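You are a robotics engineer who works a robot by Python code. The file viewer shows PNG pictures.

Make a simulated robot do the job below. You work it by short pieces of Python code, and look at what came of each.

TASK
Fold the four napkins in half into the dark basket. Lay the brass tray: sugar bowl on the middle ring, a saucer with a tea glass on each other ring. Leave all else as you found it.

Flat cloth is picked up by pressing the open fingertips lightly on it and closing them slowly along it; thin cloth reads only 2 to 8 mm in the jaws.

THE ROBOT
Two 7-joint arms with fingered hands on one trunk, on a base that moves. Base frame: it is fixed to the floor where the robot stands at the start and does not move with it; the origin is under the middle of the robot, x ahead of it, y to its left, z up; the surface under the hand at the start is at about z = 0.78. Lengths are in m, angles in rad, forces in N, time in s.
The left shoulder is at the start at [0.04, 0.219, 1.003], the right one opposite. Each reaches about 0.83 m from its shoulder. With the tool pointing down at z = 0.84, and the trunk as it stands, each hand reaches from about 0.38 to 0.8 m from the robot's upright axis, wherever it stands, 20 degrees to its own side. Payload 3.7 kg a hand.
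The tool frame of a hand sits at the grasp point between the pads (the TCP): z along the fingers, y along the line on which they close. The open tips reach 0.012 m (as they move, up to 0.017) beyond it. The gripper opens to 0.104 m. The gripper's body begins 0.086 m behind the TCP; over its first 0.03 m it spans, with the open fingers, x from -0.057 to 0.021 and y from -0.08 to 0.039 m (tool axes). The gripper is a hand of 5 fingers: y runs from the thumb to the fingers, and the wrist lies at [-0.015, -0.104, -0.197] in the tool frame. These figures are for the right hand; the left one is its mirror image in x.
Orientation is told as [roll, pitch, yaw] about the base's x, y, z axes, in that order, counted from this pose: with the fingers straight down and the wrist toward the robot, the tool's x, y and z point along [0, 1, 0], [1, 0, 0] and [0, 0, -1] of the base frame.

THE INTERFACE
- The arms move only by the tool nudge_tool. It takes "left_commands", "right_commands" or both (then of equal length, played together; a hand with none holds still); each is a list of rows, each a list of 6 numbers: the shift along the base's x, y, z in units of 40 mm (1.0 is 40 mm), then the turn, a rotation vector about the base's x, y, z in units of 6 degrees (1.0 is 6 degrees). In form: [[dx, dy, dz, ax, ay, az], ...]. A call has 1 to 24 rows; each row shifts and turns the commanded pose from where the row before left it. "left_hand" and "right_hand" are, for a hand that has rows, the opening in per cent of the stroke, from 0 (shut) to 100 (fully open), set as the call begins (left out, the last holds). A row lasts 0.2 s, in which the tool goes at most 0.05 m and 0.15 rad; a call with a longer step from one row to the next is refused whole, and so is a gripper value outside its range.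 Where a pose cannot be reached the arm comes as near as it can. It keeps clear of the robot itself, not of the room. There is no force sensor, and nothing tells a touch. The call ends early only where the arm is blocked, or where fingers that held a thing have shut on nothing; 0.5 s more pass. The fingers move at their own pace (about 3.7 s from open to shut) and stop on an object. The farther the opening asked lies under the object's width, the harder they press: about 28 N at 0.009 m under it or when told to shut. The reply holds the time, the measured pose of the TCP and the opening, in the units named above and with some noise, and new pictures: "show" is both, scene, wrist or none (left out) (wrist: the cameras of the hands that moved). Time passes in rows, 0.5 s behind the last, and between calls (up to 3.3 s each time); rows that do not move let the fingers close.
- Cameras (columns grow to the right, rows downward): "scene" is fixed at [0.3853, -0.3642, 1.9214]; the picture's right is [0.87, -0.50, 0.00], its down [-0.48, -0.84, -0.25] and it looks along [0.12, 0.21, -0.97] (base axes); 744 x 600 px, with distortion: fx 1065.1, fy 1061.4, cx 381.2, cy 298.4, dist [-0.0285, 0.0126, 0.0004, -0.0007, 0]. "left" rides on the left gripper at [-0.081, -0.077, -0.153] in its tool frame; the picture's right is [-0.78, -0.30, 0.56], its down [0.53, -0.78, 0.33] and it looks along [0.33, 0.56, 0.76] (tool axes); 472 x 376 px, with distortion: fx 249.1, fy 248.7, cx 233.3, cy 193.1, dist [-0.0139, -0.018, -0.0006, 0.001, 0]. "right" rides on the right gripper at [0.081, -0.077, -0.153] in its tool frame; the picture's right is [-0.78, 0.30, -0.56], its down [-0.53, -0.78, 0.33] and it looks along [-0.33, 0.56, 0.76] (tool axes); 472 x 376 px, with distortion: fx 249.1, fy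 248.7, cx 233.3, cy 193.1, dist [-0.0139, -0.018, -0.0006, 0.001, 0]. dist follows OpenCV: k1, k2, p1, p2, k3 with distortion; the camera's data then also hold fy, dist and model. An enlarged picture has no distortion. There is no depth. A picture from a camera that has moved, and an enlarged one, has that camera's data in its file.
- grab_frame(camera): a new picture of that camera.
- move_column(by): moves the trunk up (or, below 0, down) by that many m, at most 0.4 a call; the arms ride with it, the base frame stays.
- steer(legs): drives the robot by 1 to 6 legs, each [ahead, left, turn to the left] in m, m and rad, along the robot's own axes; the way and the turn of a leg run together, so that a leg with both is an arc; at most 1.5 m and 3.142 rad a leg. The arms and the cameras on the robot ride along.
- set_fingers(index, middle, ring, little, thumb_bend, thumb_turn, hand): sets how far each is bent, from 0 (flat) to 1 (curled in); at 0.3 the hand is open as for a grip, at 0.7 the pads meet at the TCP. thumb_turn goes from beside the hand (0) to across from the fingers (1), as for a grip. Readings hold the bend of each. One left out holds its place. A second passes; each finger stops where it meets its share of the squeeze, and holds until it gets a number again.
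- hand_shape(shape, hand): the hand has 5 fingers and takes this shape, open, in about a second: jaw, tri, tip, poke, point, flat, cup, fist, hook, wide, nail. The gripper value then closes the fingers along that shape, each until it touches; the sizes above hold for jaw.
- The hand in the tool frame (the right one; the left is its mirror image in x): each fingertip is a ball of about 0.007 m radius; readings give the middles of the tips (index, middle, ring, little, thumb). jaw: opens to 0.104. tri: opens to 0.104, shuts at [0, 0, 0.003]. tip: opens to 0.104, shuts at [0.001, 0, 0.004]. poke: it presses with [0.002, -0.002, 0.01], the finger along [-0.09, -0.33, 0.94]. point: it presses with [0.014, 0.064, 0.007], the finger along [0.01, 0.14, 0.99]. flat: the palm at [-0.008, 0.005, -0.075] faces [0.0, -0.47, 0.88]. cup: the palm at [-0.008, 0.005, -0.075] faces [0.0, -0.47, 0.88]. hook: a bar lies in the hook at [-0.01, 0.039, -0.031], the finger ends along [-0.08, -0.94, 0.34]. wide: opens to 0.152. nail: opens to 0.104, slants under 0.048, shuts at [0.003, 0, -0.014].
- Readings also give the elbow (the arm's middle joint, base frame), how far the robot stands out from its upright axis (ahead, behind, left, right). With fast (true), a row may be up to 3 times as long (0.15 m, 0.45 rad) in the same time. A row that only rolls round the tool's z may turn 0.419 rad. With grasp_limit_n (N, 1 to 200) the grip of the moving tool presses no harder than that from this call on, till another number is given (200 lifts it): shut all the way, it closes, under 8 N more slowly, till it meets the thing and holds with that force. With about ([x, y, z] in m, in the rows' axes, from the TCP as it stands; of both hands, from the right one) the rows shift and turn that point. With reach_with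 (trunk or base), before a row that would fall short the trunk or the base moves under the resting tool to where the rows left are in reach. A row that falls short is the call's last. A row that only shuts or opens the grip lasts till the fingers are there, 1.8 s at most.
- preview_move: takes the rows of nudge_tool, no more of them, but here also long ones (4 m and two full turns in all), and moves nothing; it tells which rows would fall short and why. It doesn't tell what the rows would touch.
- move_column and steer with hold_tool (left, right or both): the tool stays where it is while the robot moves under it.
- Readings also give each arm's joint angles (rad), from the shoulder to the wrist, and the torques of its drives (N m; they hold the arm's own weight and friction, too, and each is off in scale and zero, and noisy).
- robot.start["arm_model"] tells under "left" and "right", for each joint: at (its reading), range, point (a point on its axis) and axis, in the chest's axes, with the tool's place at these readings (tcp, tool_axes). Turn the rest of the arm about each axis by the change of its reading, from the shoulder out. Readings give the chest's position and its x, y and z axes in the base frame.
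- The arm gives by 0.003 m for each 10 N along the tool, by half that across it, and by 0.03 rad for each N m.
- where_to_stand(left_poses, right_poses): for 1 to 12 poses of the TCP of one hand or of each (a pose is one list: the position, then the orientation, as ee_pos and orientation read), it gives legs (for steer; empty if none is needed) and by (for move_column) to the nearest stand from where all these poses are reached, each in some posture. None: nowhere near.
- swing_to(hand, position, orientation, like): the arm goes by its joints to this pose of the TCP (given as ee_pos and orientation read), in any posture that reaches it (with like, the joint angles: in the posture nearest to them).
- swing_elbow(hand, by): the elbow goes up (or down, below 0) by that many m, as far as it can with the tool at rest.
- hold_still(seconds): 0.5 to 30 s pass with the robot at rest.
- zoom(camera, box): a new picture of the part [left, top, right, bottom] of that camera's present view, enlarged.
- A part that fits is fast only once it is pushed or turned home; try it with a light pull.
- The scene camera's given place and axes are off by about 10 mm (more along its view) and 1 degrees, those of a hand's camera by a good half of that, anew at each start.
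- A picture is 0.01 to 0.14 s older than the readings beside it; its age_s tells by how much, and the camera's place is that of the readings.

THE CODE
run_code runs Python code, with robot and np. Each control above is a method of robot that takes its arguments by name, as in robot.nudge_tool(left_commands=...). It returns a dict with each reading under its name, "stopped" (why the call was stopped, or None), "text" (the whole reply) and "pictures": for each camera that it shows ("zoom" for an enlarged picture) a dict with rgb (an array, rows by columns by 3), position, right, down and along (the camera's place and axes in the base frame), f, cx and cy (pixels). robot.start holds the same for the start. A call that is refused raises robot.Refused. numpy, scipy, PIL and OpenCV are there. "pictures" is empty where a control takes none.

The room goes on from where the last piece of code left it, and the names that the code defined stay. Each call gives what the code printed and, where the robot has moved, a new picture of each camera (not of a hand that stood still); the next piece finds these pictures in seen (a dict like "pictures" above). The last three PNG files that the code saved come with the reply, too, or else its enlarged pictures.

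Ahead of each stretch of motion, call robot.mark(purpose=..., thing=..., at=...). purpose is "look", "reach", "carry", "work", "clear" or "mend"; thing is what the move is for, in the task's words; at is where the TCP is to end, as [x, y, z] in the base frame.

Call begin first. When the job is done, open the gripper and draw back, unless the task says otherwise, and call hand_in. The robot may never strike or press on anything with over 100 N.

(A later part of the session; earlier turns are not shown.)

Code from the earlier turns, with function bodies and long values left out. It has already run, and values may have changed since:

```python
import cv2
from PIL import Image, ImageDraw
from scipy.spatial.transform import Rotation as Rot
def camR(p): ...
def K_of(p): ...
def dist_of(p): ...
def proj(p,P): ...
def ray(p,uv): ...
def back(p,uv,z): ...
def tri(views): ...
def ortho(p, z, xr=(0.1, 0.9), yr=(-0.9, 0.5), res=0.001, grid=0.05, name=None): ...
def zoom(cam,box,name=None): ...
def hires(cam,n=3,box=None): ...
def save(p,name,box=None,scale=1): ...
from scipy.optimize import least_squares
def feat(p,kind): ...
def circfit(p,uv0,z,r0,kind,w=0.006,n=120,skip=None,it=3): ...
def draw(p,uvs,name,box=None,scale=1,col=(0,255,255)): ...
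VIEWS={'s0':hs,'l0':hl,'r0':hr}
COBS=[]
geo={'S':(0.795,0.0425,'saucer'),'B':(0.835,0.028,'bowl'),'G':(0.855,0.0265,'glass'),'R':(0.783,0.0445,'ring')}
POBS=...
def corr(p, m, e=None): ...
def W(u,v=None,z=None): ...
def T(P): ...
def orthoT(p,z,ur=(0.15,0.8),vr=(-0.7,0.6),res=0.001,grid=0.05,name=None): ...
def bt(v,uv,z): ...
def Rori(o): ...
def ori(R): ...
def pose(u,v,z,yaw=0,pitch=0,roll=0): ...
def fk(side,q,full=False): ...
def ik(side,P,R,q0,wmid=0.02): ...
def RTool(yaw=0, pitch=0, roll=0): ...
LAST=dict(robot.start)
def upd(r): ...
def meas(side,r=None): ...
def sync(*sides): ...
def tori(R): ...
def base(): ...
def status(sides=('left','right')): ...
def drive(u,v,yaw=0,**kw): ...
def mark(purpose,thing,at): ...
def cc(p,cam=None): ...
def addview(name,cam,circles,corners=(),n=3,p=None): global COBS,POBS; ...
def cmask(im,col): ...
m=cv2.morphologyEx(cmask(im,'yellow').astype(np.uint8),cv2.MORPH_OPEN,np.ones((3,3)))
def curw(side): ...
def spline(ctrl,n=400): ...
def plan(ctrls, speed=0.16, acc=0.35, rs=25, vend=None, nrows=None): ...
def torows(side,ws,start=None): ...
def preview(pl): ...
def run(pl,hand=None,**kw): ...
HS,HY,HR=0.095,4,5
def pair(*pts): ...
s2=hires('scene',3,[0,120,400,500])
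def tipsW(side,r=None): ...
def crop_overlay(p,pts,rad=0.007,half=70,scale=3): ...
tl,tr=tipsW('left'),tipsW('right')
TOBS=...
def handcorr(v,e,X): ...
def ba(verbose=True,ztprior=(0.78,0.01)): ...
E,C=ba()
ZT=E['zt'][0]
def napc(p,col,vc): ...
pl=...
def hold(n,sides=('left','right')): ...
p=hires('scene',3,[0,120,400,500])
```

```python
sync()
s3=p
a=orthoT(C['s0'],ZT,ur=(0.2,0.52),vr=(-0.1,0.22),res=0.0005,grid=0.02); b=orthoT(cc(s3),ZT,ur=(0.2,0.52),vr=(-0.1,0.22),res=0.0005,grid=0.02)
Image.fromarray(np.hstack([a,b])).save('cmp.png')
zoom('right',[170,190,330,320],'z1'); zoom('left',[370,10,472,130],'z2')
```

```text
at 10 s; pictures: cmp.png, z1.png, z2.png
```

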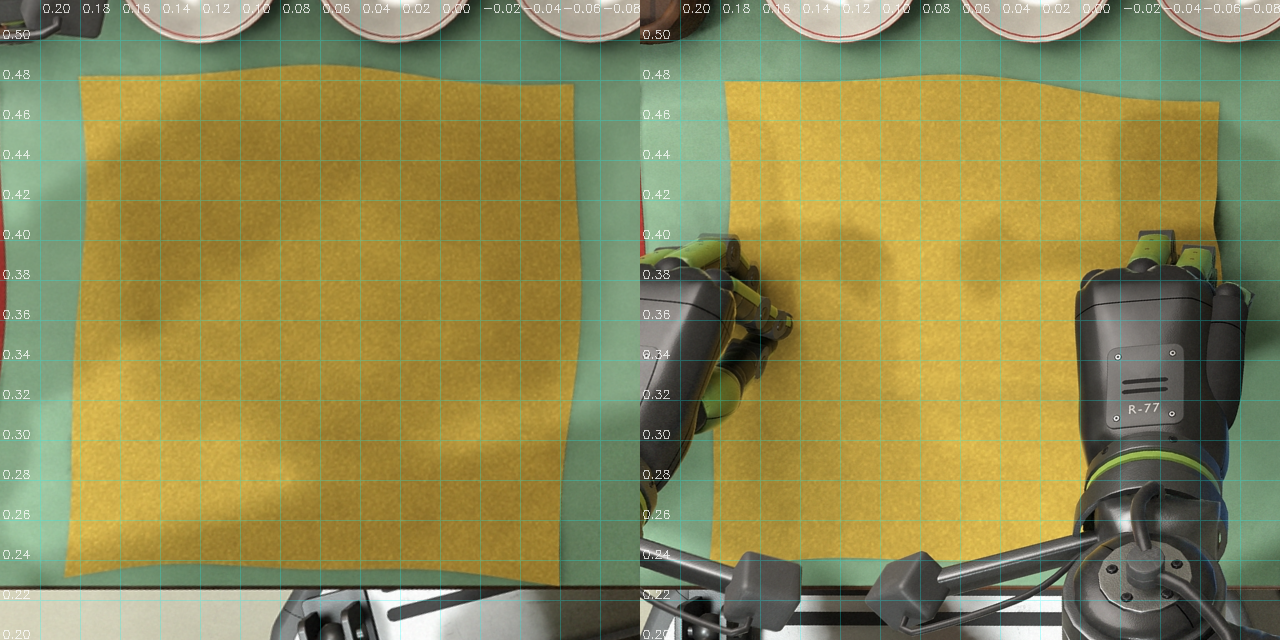

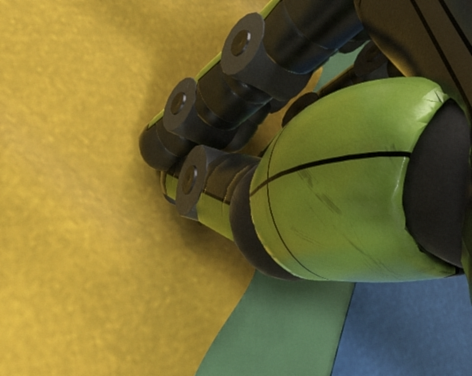

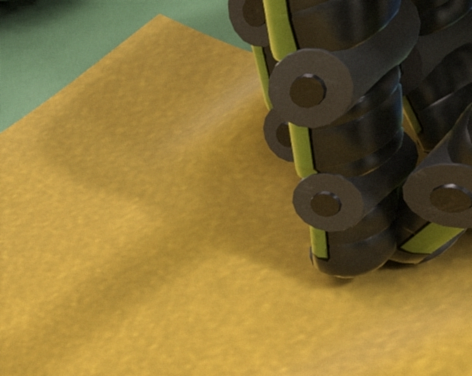

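```python
l3=hires('left',3); r3=hires('right',3)
def sweep(views,ur,vr,zs,res=0.0005,win=9):
    best=None
    sc=[]
    for z in zs:
        g=[cv2.cvtColor(orthoT(p,z,ur=ur,vr=vr,res=res,grid=0),cv2.COLOR_RGB2GRAY).astype(np.float32) for p in views]
        g=[cv2.GaussianBlur(x,(0,0),1.0)-cv2.GaussianBlur(x,(0,0),4) for x in g]
        g=[x/np.sqrt(cv2.GaussianBlur(x*x,(0,0),win)+0.05) for x in g]
        s=0;n=0
        for i in range(len(g)):
            for j in range(i): s=s+cv2.GaussianBlur(g[i]*g[j],(0,0),win);n+=1
        sc.append(s/n)
    sc=np.array(sc); return np.array(zs)[sc.argmax(0)],sc.max(0)
import matplotlib; matplotlib.use('Agg'); import matplotlib.pyplot as plt
cl=corr(l3,E['left'],E['vl2']); cr=corr(r3,E['right'],E['vr2'])
Zm,Sm=sweep([cl,cr],(0.22,0.5),(-0.08,0.2),np.arange(0.772,0.805,0.0007))
fig,ax=plt.subplots(1,2,figsize=(14,7)); m=ax[0].imshow(np.where(Sm>0.3,Zm,np.nan),extent=[0.2,-0.08,0.22,0.5],cmap='turbo'); plt.colorbar(m); ax[1].imshow(Sm,extent=[0.2,-0.08,0.22,0.5]); plt.tight_layout(); plt.savefig('sw.png',dpi=90); plt.close()
zoom('scene',[230,350,354,450],'z1'); zoom('right',[180,270,300,376],'z2')
```

```text
Traceback (most recent call last):
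  File "code23", line 15, in <module>
    import matplotlib; matplotlib.use('Agg'); import matplotlib.pyplot as plt
    ^^^^^^^^^^^^^^^^^
ModuleNotFoundError: No module named 'matplotlib'
at 10 s; pictures: 196_zoom.png, 197_zoom.png, 198_zoom.png
```

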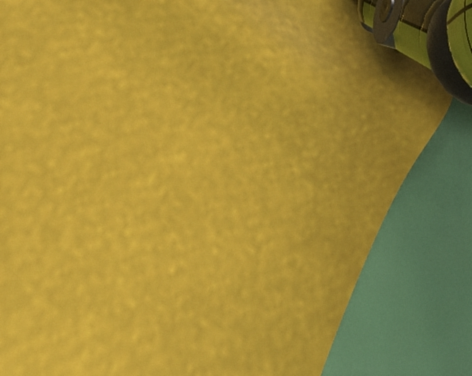

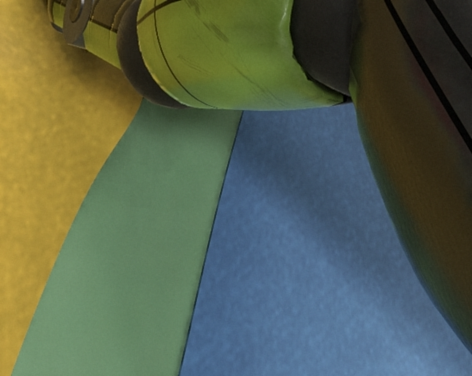

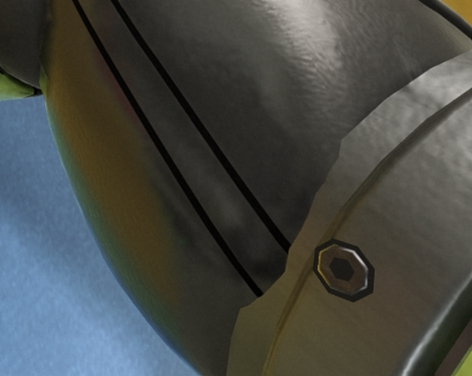

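```python
def hmap(Zm,Sm,ur,vr,z0,z1,name,thr=0.3,res=0.0005,k=2):
    im=cv2.applyColorMap((np.clip((Zm-z0)/(z1-z0),0,1)*255).astype(np.uint8),cv2.COLORMAP_TURBO)[...,::-1].copy(); im[Sm<thr]=0
    im=cv2.resize(im,None,fx=k,fy=k,interpolation=cv2.INTER_NEAREST)
    for x in np.arange(np.ceil(ur[0]/0.02)*0.02,ur[1],0.02):
        r=int((ur[1]-x)/res*k); cv2.line(im,(0,r),(im.shape[1],r),(128,128,128),1); cv2.putText(im,f'{x:.2f}',(2,r-2),0,0.4,(255,255,255),1)
    for y in np.arange(np.ceil(vr[0]/0.02)*0.02,vr[1],0.02):
        c=int((vr[1]-y)/res*k); cv2.line(im,(c,0),(c,im.shape[0]),(128,128,128),1); cv2.putText(im,f'{y:.2f}',(c+2,12),0,0.4,(255,255,255),1)
    bar=cv2.applyColorMap(np.linspace(255,0,im.shape[0]).astype(np.uint8)[:,None].repeat(30,1),cv2.COLORMAP_TURBO)[...,::-1]
    Image.fromarray(np.hstack([im,bar])).save(name+'.png')
cl=corr(l3,E['left'],E['vl2']); cr=corr(r3,E['right'],E['vr2'])
Zm,Sm=sweep([cl,cr],(0.22,0.5),(-0.08,0.2),np.arange(0.772,0.805,0.0005))
hmap(Zm,Sm,(0.22,0.5),(-0.08,0.2),0.776,0.796,'sw')
zoom('scene',[230,350,354,450],'z1')
```

```text
at 10 s; pictures: sw.png, z1.png
```

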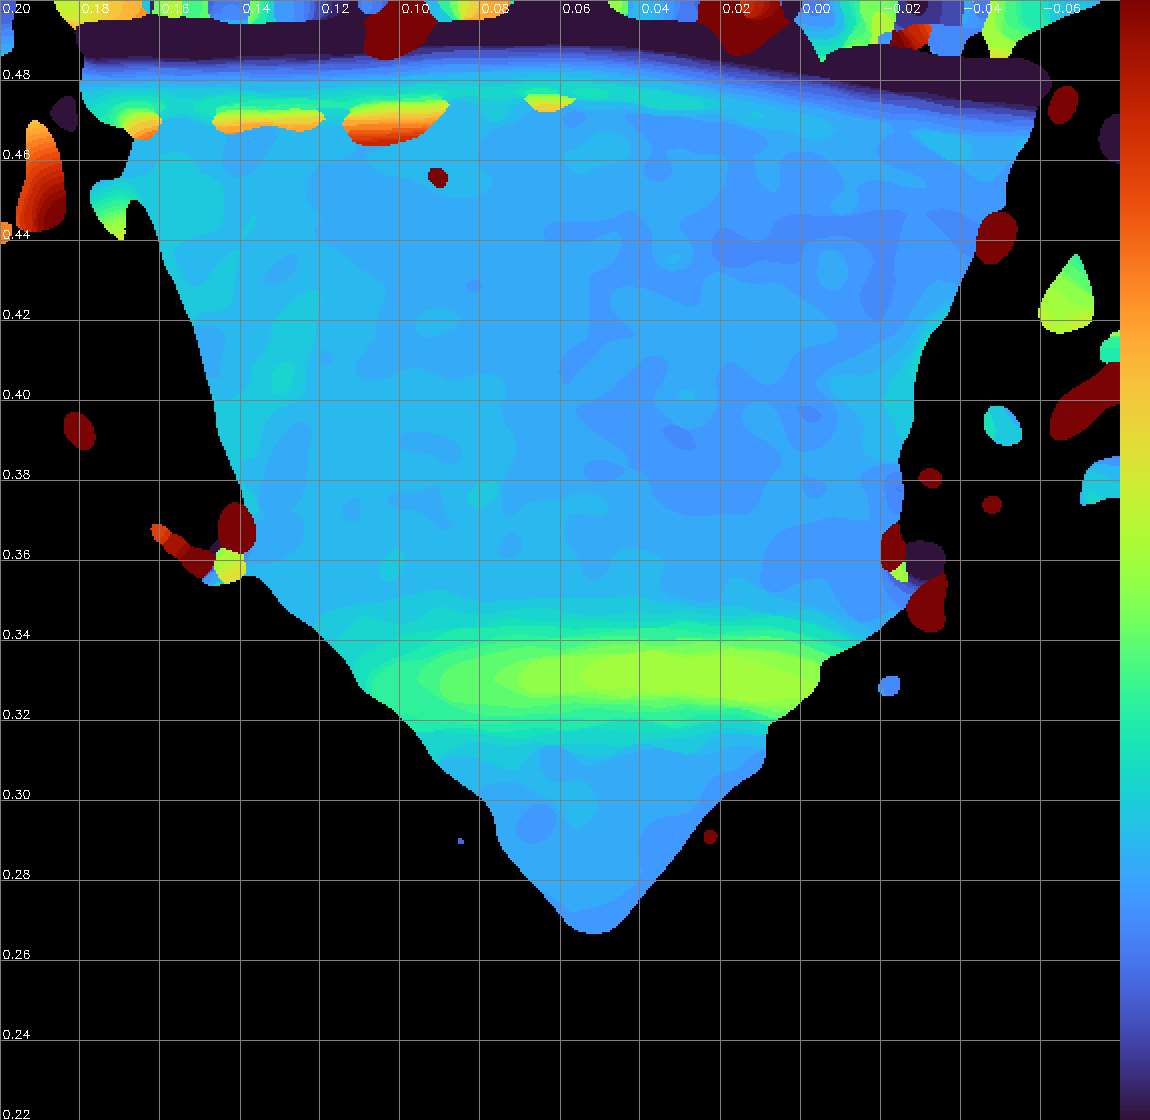

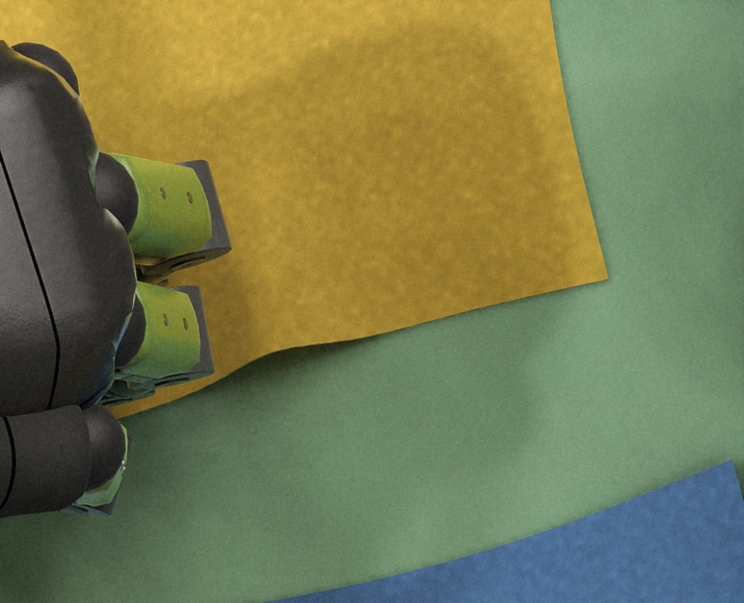

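```python
mark('mend','yellow napkin',(0.357,0.156,0.792))
HS=0.098
r=run(plan({'left':[(0.3565,0.154,0.806,-HY,0.5,-HR)],'right':[(0.354,-0.038,0.806,HY,0.5,HR)]},speed=0.06))
try:
    r=upd(robot.hand_shape(shape='tip',hand='both'))
except Exception as e:
    print('refused',e)
    r=upd(robot.hand_shape(shape='tip',hand='left')); r=upd(robot.hand_shape(shape='tip',hand='right'))
status(); print(LAST['left_fingertips'],LAST['right_fingertips'],LAST['left_bend'],sep='\n')
```

```text
refused no such shape or hand
t 13.2 stopped None base [-0.0378  0.2217  0.0542] chest z 1.0026
  left [0.3563 0.1546 0.8042] ypr [-4.2  0.7 -5.1] open 0.0961 meas-cmd mm [-0.2  0.6 -1.8] 
     q [1.494, 0.199, -1.518, 2.063, 0.857, -1.686, 1.754] tau [13.92, -0.6, 5.48, 0.39, -0.62, -0.13, -0.02] elbow [0.32 0.48 0.98]
  right [ 0.3536 -0.038   0.804 ] ypr [4.1 0.4 5.2] open 0.0957 meas-cmd mm [-0.4  0.  -2. ] 
     q [-0.449, 2.025, 0.26, 2.4, 1.011, -0.742, 1.346] tau [10.39, 5.72, 4.61, -0.69, -0.52, 0.35, 0.06] elbow [ 0.08 -0.28  1.12]
[[-0.0003, 0.0585, 0.002], [0.009, -0.0046, -0.0463], [0.0256, -0.0073, -0.0548], [0.0362, -0.0082, -0.0613], [0.0, -0.0605, 0.0022]]
[[0.004, 0.057, 0.0032], [-0.0091, -0.003, -0.0455], [-0.0237, -0.0071, -0.0508], [-0.0347, -0.0099, -0.0578], [-0.0016, -0.0571, 0.0027]]
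[0.32, 0.93, 0.95, 0.96, 0.3, 0.97]
at 13 s; pictures: scene, right, left
```

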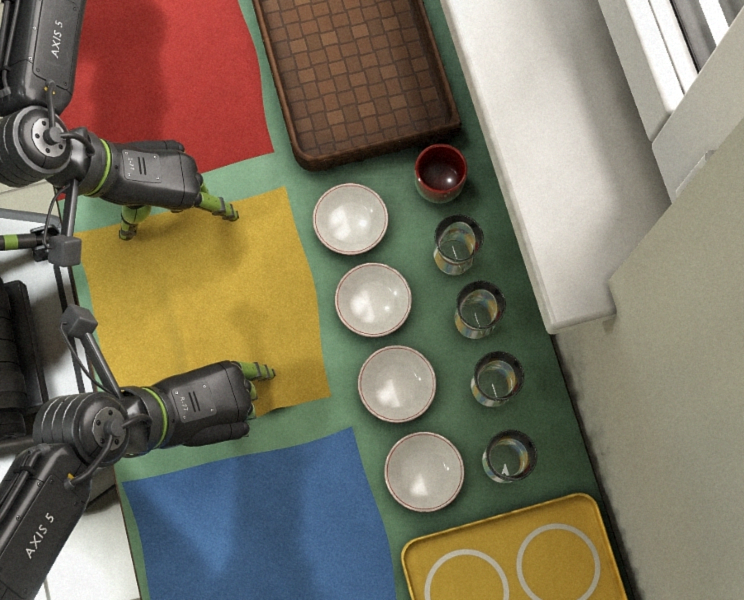

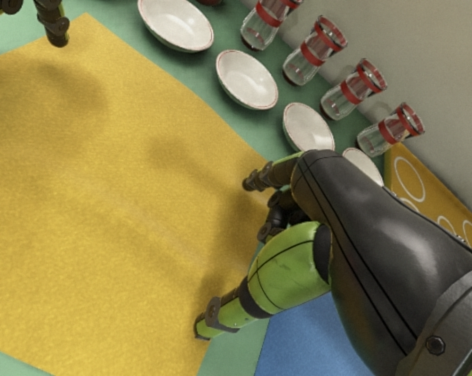

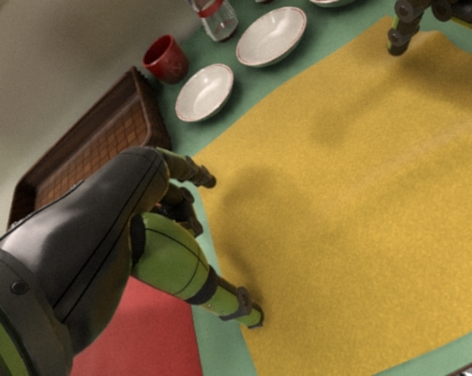

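```python
r=run(plan({'left':[(0.3555,0.154,0.788,-HY,0.3,-HR)],'right':[(0.353,-0.038,0.788,HY,0.3,HR)]},speed=0.04,vend=(0.02,0.008)))
status(); print(LAST['left_fingertips'],LAST['right_fingertips'],sep='\n')
s4a=hires('scene',3,[40,160,360,450])
r=run(hold(1),hand=75); status(); print(LAST['left_fingertips'],LAST['right_fingertips'],sep='\n')
s4=hires('scene',3,[40,160,360,450])
def cmp2(ps,vc,name='cmp'):
    Image.fromarray(np.hstack([orthoT(cc(p),ZT,ur=(0.2,0.52),vr=(vc-0.16,vc+0.16),res=0.0005,grid=0.02) for p in ps])).save(name+'.png')
cmp2([s4a,s4],0.06)
```

```text
t 16.6 stopped None base [-0.0378  0.2217  0.0542] chest z 1.0027
  left [0.3562 0.1548 0.789 ] ypr [-4.1 -0.  -5. ] open 0.0913 meas-cmd mm [0.7 0.8 1. ] 
     q [1.466, 0.199, -1.543, 2.051, 0.831, -1.669, 1.754] tau [11.86, -1.57, 3.71, 0.89, -0.07, 0.02, -0.06] elbow [0.32 0.48 0.97]
  right [ 0.3531 -0.0375  0.7899] ypr [ 4.1 -0.1  4.8] open 0.0924 meas-cmd mm [0.1 0.5 1.9] 
     q [-0.522, 2.028, 0.281, 2.393, 0.944, -0.74, 1.389] tau [7.63, 5.45, 2.08, 0.5, 0.02, 0.06, -0.05] elbow [ 0.09 -0.28  1.12]
[[0.0005, 0.0582, 0.0018], [0.009, -0.0046, -0.0463], [0.0256, -0.0073, -0.0548], [0.0362, -0.0082, -0.0613], [0.0009, -0.06, 0.0007]]
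[[0.0001, 0.0588, 0.002], [-0.0094, -0.0046, -0.0463], [-0.0233, -0.0067, -0.0556], [-0.0368, -0.0081, -0.061], [-0.0009, -0.0602, 0.0009]]
t 18.4 stopped None base [-0.0381  0.2217 -0.0604] chest z 1.0027
  left [0.3525 0.1538 0.7907] ypr [-4.2 -0.2 -5. ] open 0.0319 meas-cmd mm [-3.  -0.2  2.7] 
     q [1.466, 0.197, -1.538, 2.051, 0.84, -1.669, 1.752] tau [12.42, 0.79, 3.38, -0.33, -0.74, -0.32, 0.02] elbow [0.31 0.48 0.97]
  right [ 0.3497 -0.0373  0.7906] ypr [ 4.1 -0.1  4.9] open 0.022 meas-cmd mm [-3.3  0.7  2.6] 
     q [-0.517, 2.026, 0.278, 2.396, 0.949, -0.74, 1.386] tau [7.7, 4.85, 2.68, -2.44, -0.95, -0.04, 0.06] elbow [ 0.09 -0.28  1.12]
[[-0.0028, 0.0089, -0.0004], [0.0091, -0.0042, -0.0514], [0.0248, -0.0074, -0.0598], [0.0362, -0.0072, -0.0662], [-0.0014, -0.0187, 0.0008]]
[[0.0022, 0.0041, -0.0013], [-0.0083, -0.0045, -0.0544], [-0.0254, -0.0069, -0.0621], [-0.0359, -0.0072, -0.0669], [0.0012, -0.0118, 0.0004]]
at 19 s; pictures: scene, right, left, cmp.png
```

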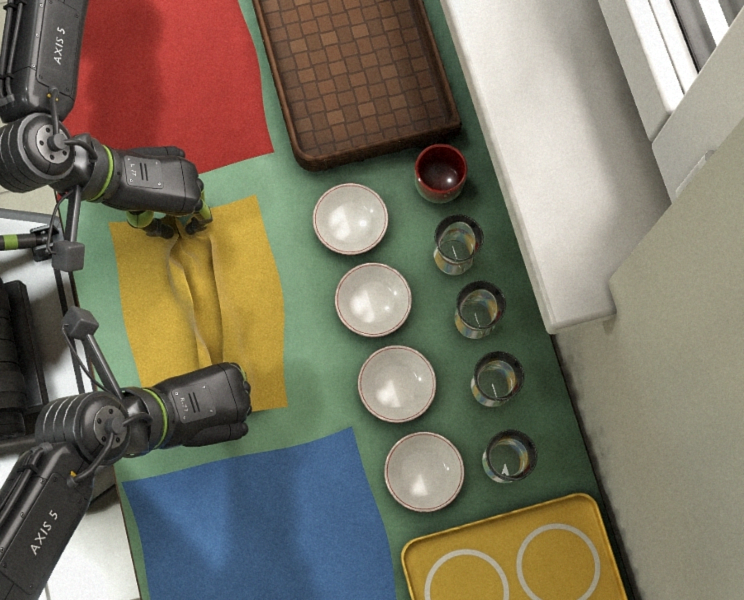

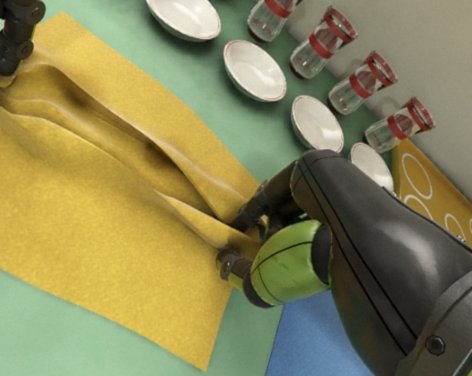

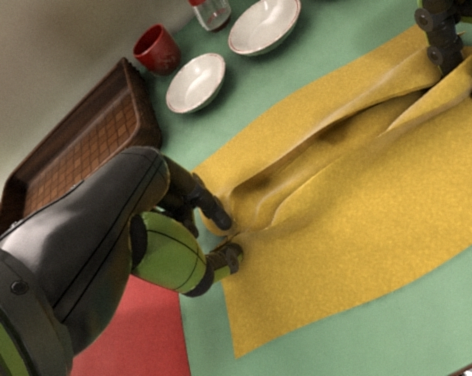

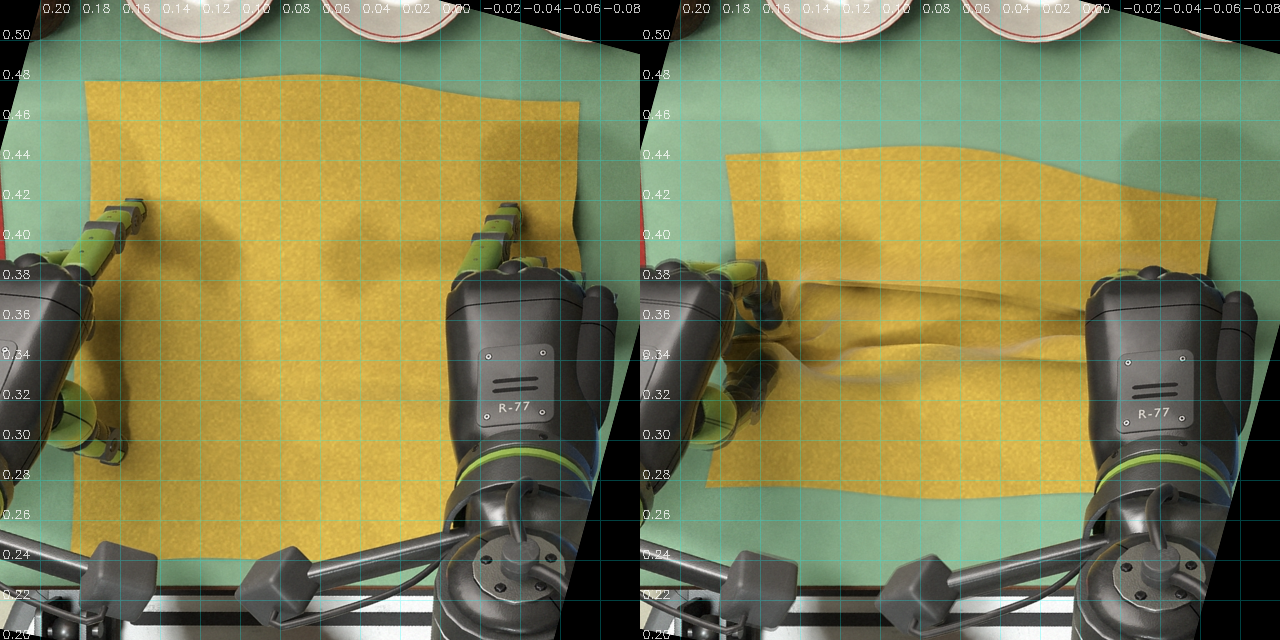

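```python
l4=hires('left',3); r4=hires('right',3); save(l4,'l4'); save(r4,'r4')
cl=corr(l4,E['left'],E['vl2']); cr=corr(r4,E['right'],E['vr2'])
Zm,Sm=sweep([cl,cr],(0.26,0.46),(-0.06,0.18),np.arange(0.776,0.83,0.0005),win=5)
hmap(Zm,Sm,(0.26,0.46),(-0.06,0.18),0.778,0.818,'sw')
r=robot.grab_frame(camera='left'); print(r['text'])
```

```text
taken
at 19 s; pictures: l4.png, r4.png, sw.png
```

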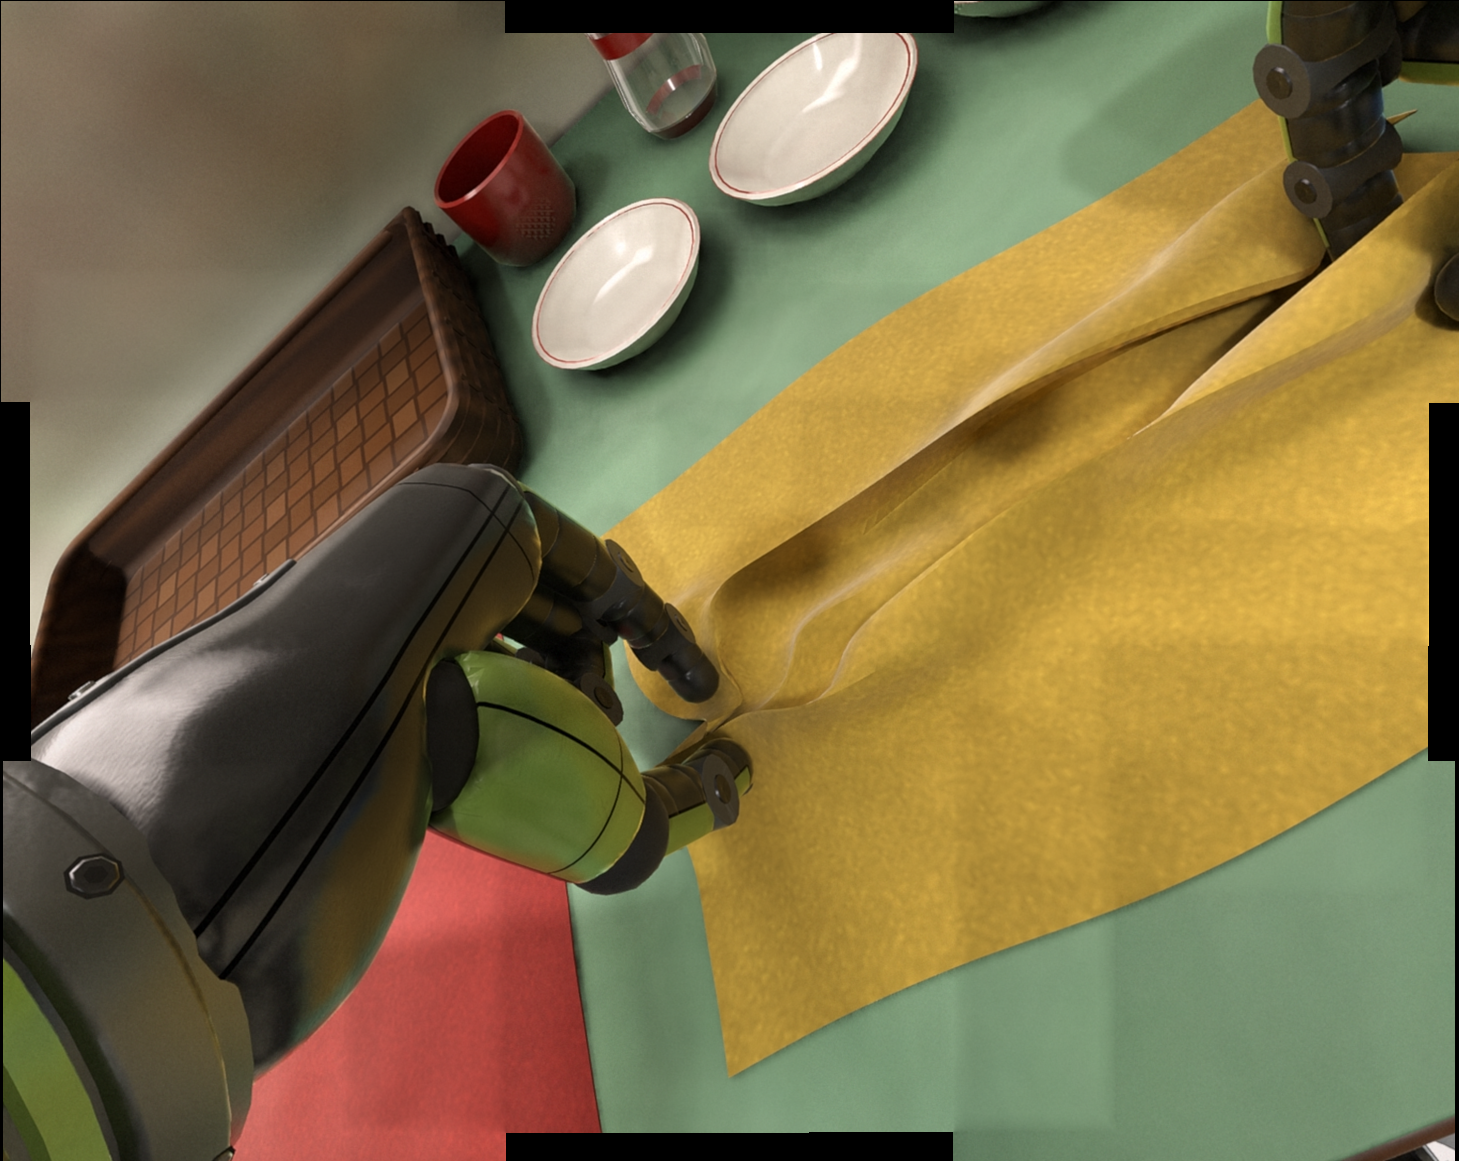

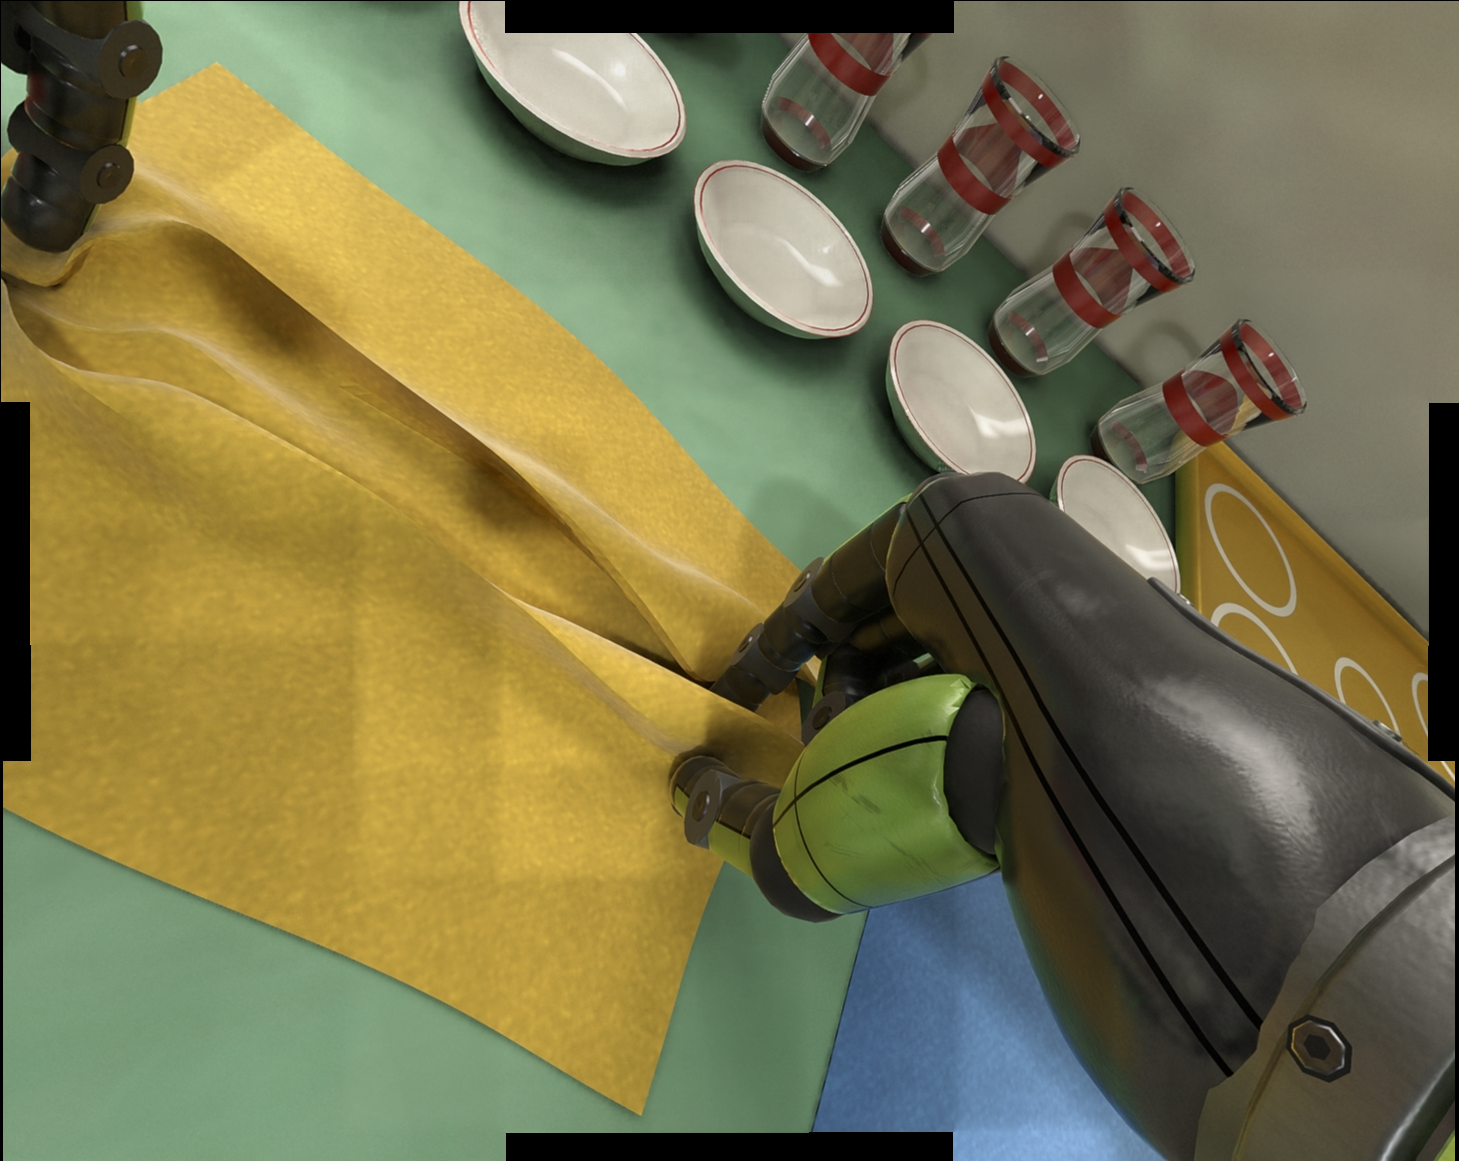

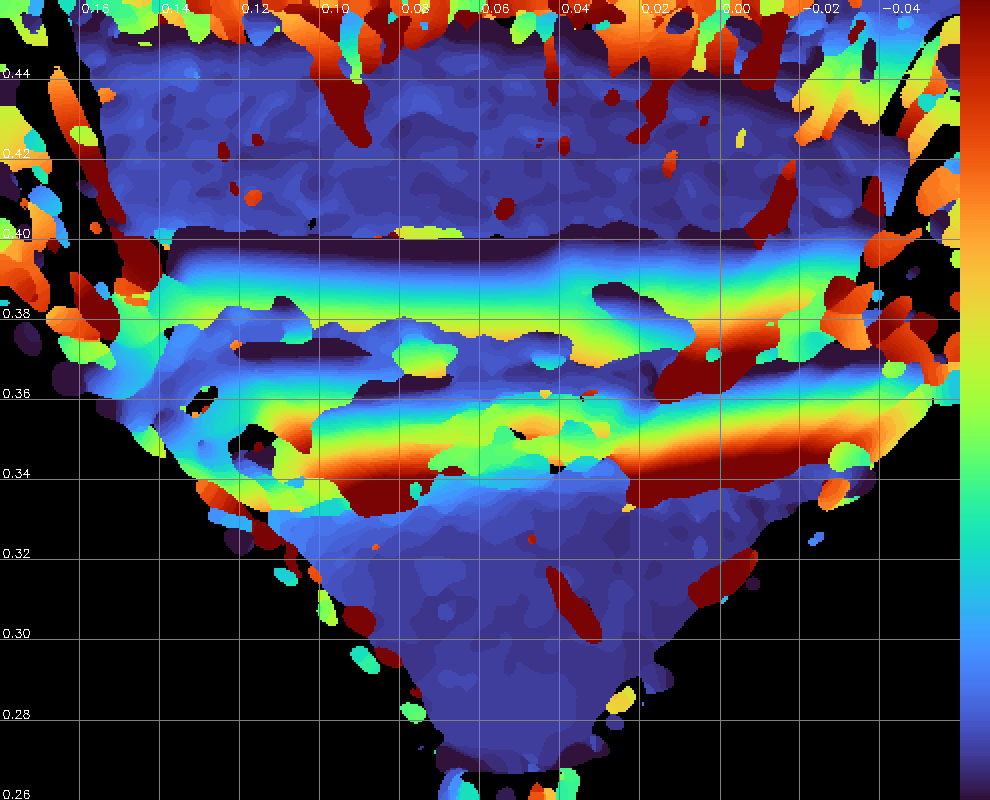

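```python
r=run(hold(2),hand=100); status(); print(LAST['left_fingertips'],LAST['right_fingertips'],sep='\n')
s5=hires('scene',3,[40,160,360,450]); cmp2([s4,s5],0.06)
```

```text
t 21.0 stopped None base [-0.0379  0.2217  0.0542] chest z 1.0029
  left [0.3553 0.1545 0.7893] ypr [-4.1  0.3 -5.2] open 0.0933 meas-cmd mm [-0.2  0.5  1.3] 
     q [1.464, 0.201, -1.543, 2.058, 0.824, -1.669, 1.759] tau [12.32, -0.33, 3.97, 0.09, -0.04, -0.15, -0.05] elbow [0.31 0.48 0.97]
  right [ 0.3524 -0.0379  0.7894] ypr [4.1 0.4 4.9] open 0.1041 meas-cmd mm [-0.6  0.1  1.4] 
     q [-0.524, 2.018, 0.279, 2.398, 0.927, -0.744, 1.395] tau [8.21, 5.66, 2.55, -0.72, -0.07, 0.08, -0.04] elbow [ 0.09 -0.28  1.12]
[[-0.0004, 0.0594, 0.0016], [0.0083, -0.0042, -0.0477], [0.0253, -0.0073, -0.0548], [0.0358, -0.0075, -0.0619], [0.0003, -0.062, 0.0013]]
[[0.0002, 0.0583, 0.0017], [-0.0078, -0.0048, -0.048], [-0.0249, -0.0075, -0.055], [-0.037, -0.0075, -0.062], [-0.0001, -0.0619, 0.001]]
at 21 s; pictures: scene, right, left, cmp.png
```

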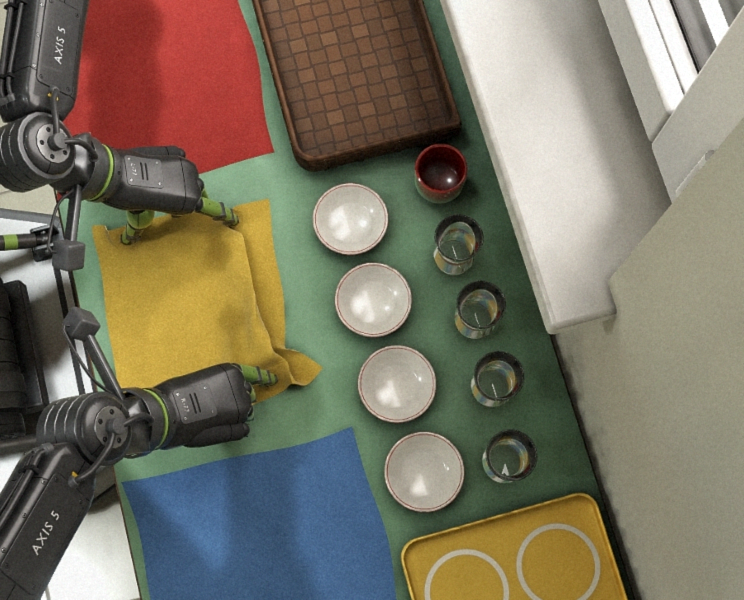

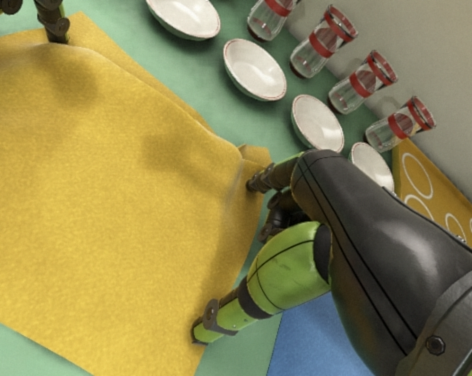

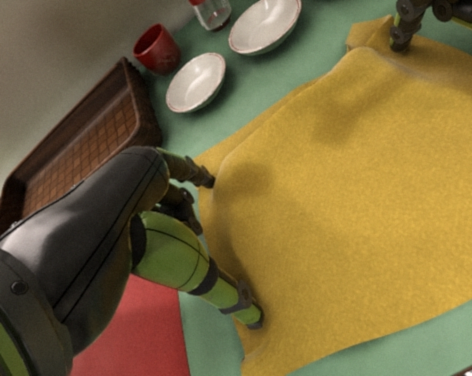

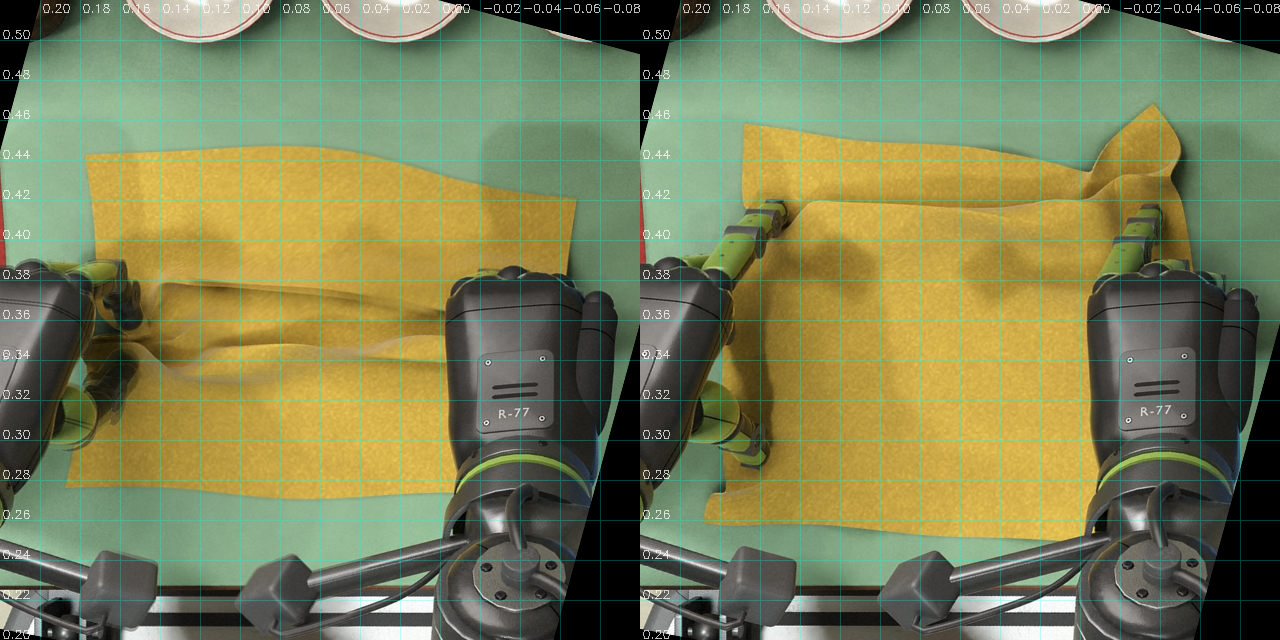

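```python
def hp(p,ur,vr,res=0.0005,z=None):
    g=cv2.cvtColor(orthoT(p,z or ZT,ur=ur,vr=vr,res=res,grid=0),cv2.COLOR_RGB2GRAY).astype(np.float32)
    g=np.log(g+5); return np.clip(cv2.GaussianBlur(g,(0,0),0.9)-cv2.GaussianBlur(g,(0,0),4),-0.04,0.04)
def track(pref,pnow,pts,vc,h=20,S=0.06):
    ur=(0.1,0.6);vr=(vc-0.25,vc+0.25);res=0.0005; A=hp(pref,ur,vr);B=hp(pnow,ur,vr); out=[]
    for u,v in pts:
        i=int(round((ur[1]-u)/res));j=int(round((vr[1]-v)/res)); s=int(S/res); t=B[i-h:i+h+1,j-h:j+h+1]
        m=cv2.matchTemplate(A[i-s-h:i+s+h+1,j-40-h:j+40+h+1],t,cv2.TM_CCOEFF_NORMED); _,mx,_,loc=cv2.minMaxLoc(m)
        out.append((u,v,u-(loc[1]-s)*res,v-(loc[0]-40)*res,mx))
    return np.array(out)
o=track(cc(s2),cc(s5),[(u,v) for v in(0.13,0.06,0.015) for u in np.arange(0.27,0.45,0.02)],0.06)
for a in o: print('now %.3f %.3f  was %.4f %.4f  du %.1f dv %.1f score %.2f'%(a[0],a[1],a[2],a[3],1000*(a[0]-a[2]),1000*(a[1]-a[3]),a[4]))
l5=hires('left',3); r5=hires('right',3); save(l5,'l5'); save(r5,'r5')
```

```text
now 0.270 0.130  was 0.2505 0.1295  du 19.5 dv 0.5 score 0.68
now 0.290 0.130  was 0.2710 0.1305  du 19.0 dv -0.5 score 0.42
now 0.310 0.130  was 0.2925 0.1285  du 17.5 dv 1.5 score 0.66
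now 0.330 0.130  was 0.3130 0.1275  du 17.0 dv 2.5 score 0.56
now 0.350 0.130  was 0.3340 0.1270  du 16.0 dv 3.0 score 0.58
now 0.370 0.130  was 0.3545 0.1255  du 15.5 dv 4.5 score 0.55
now 0.390 0.130  was 0.3755 0.1235  du 14.5 dv 6.5 score 0.45
now 0.410 0.130  was 0.3805 0.1500  du 29.5 dv -20.0 score 0.30
now 0.430 0.130  was 0.4420 0.1350  du -12.0 dv -5.0 score 0.39
now 0.270 0.060  was 0.2535 0.0560  du 16.5 dv 4.0 score 0.40
now 0.290 0.060  was 0.2735 0.0565  du 16.5 dv 3.5 score 0.83
now 0.310 0.060  was 0.2940 0.0560  du 16.0 dv 4.0 score 0.86
now 0.330 0.060  was 0.3150 0.0550  du 15.0 dv 5.0 score 0.76
now 0.350 0.060  was 0.3355 0.0545  du 14.5 dv 5.5 score 0.65
now 0.370 0.060  was 0.3565 0.0540  du 13.5 dv 6.0 score 0.67
now 0.390 0.060  was 0.3780 0.0525  du 12.0 dv 7.5 score 0.42
now 0.410 0.060  was 0.3750 0.0580  du 35.0 dv 2.0 score 0.25
now 0.430 0.060  was 0.4705 0.0640  du -40.5 dv -4.0 score 0.33
now 0.270 0.015  was 0.2805 0.0210  du -10.5 dv -6.0 score 0.23
now 0.290 0.015  was 0.3275 0.0310  du -37.5 dv -16.0 score 0.24
now 0.310 0.015  was 0.3100 0.0200  du 0.0 dv -5.0 score 0.23
now 0.330 0.015  was 0.3265 0.0290  du 3.5 dv -14.0 score 0.27
now 0.350 0.015  was 0.2990 0.0210  du 51.0 dv -6.0 score 0.25
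now 0.370 0.015  was 0.3765 -0.0035  du -6.5 dv 18.5 score 0.27
now 0.390 0.015  was 0.3925 -0.0050  du -2.5 dv 20.0 score 0.29
now 0.410 0.015  was 0.4690 -0.0010  du -59.0 dv 16.0 score 0.29
now 0.430 0.015  was 0.4745 0.0165  du -44.5 dv -1.5 score 0.52
at 27 s; pictures: l5.png, r5.png
```

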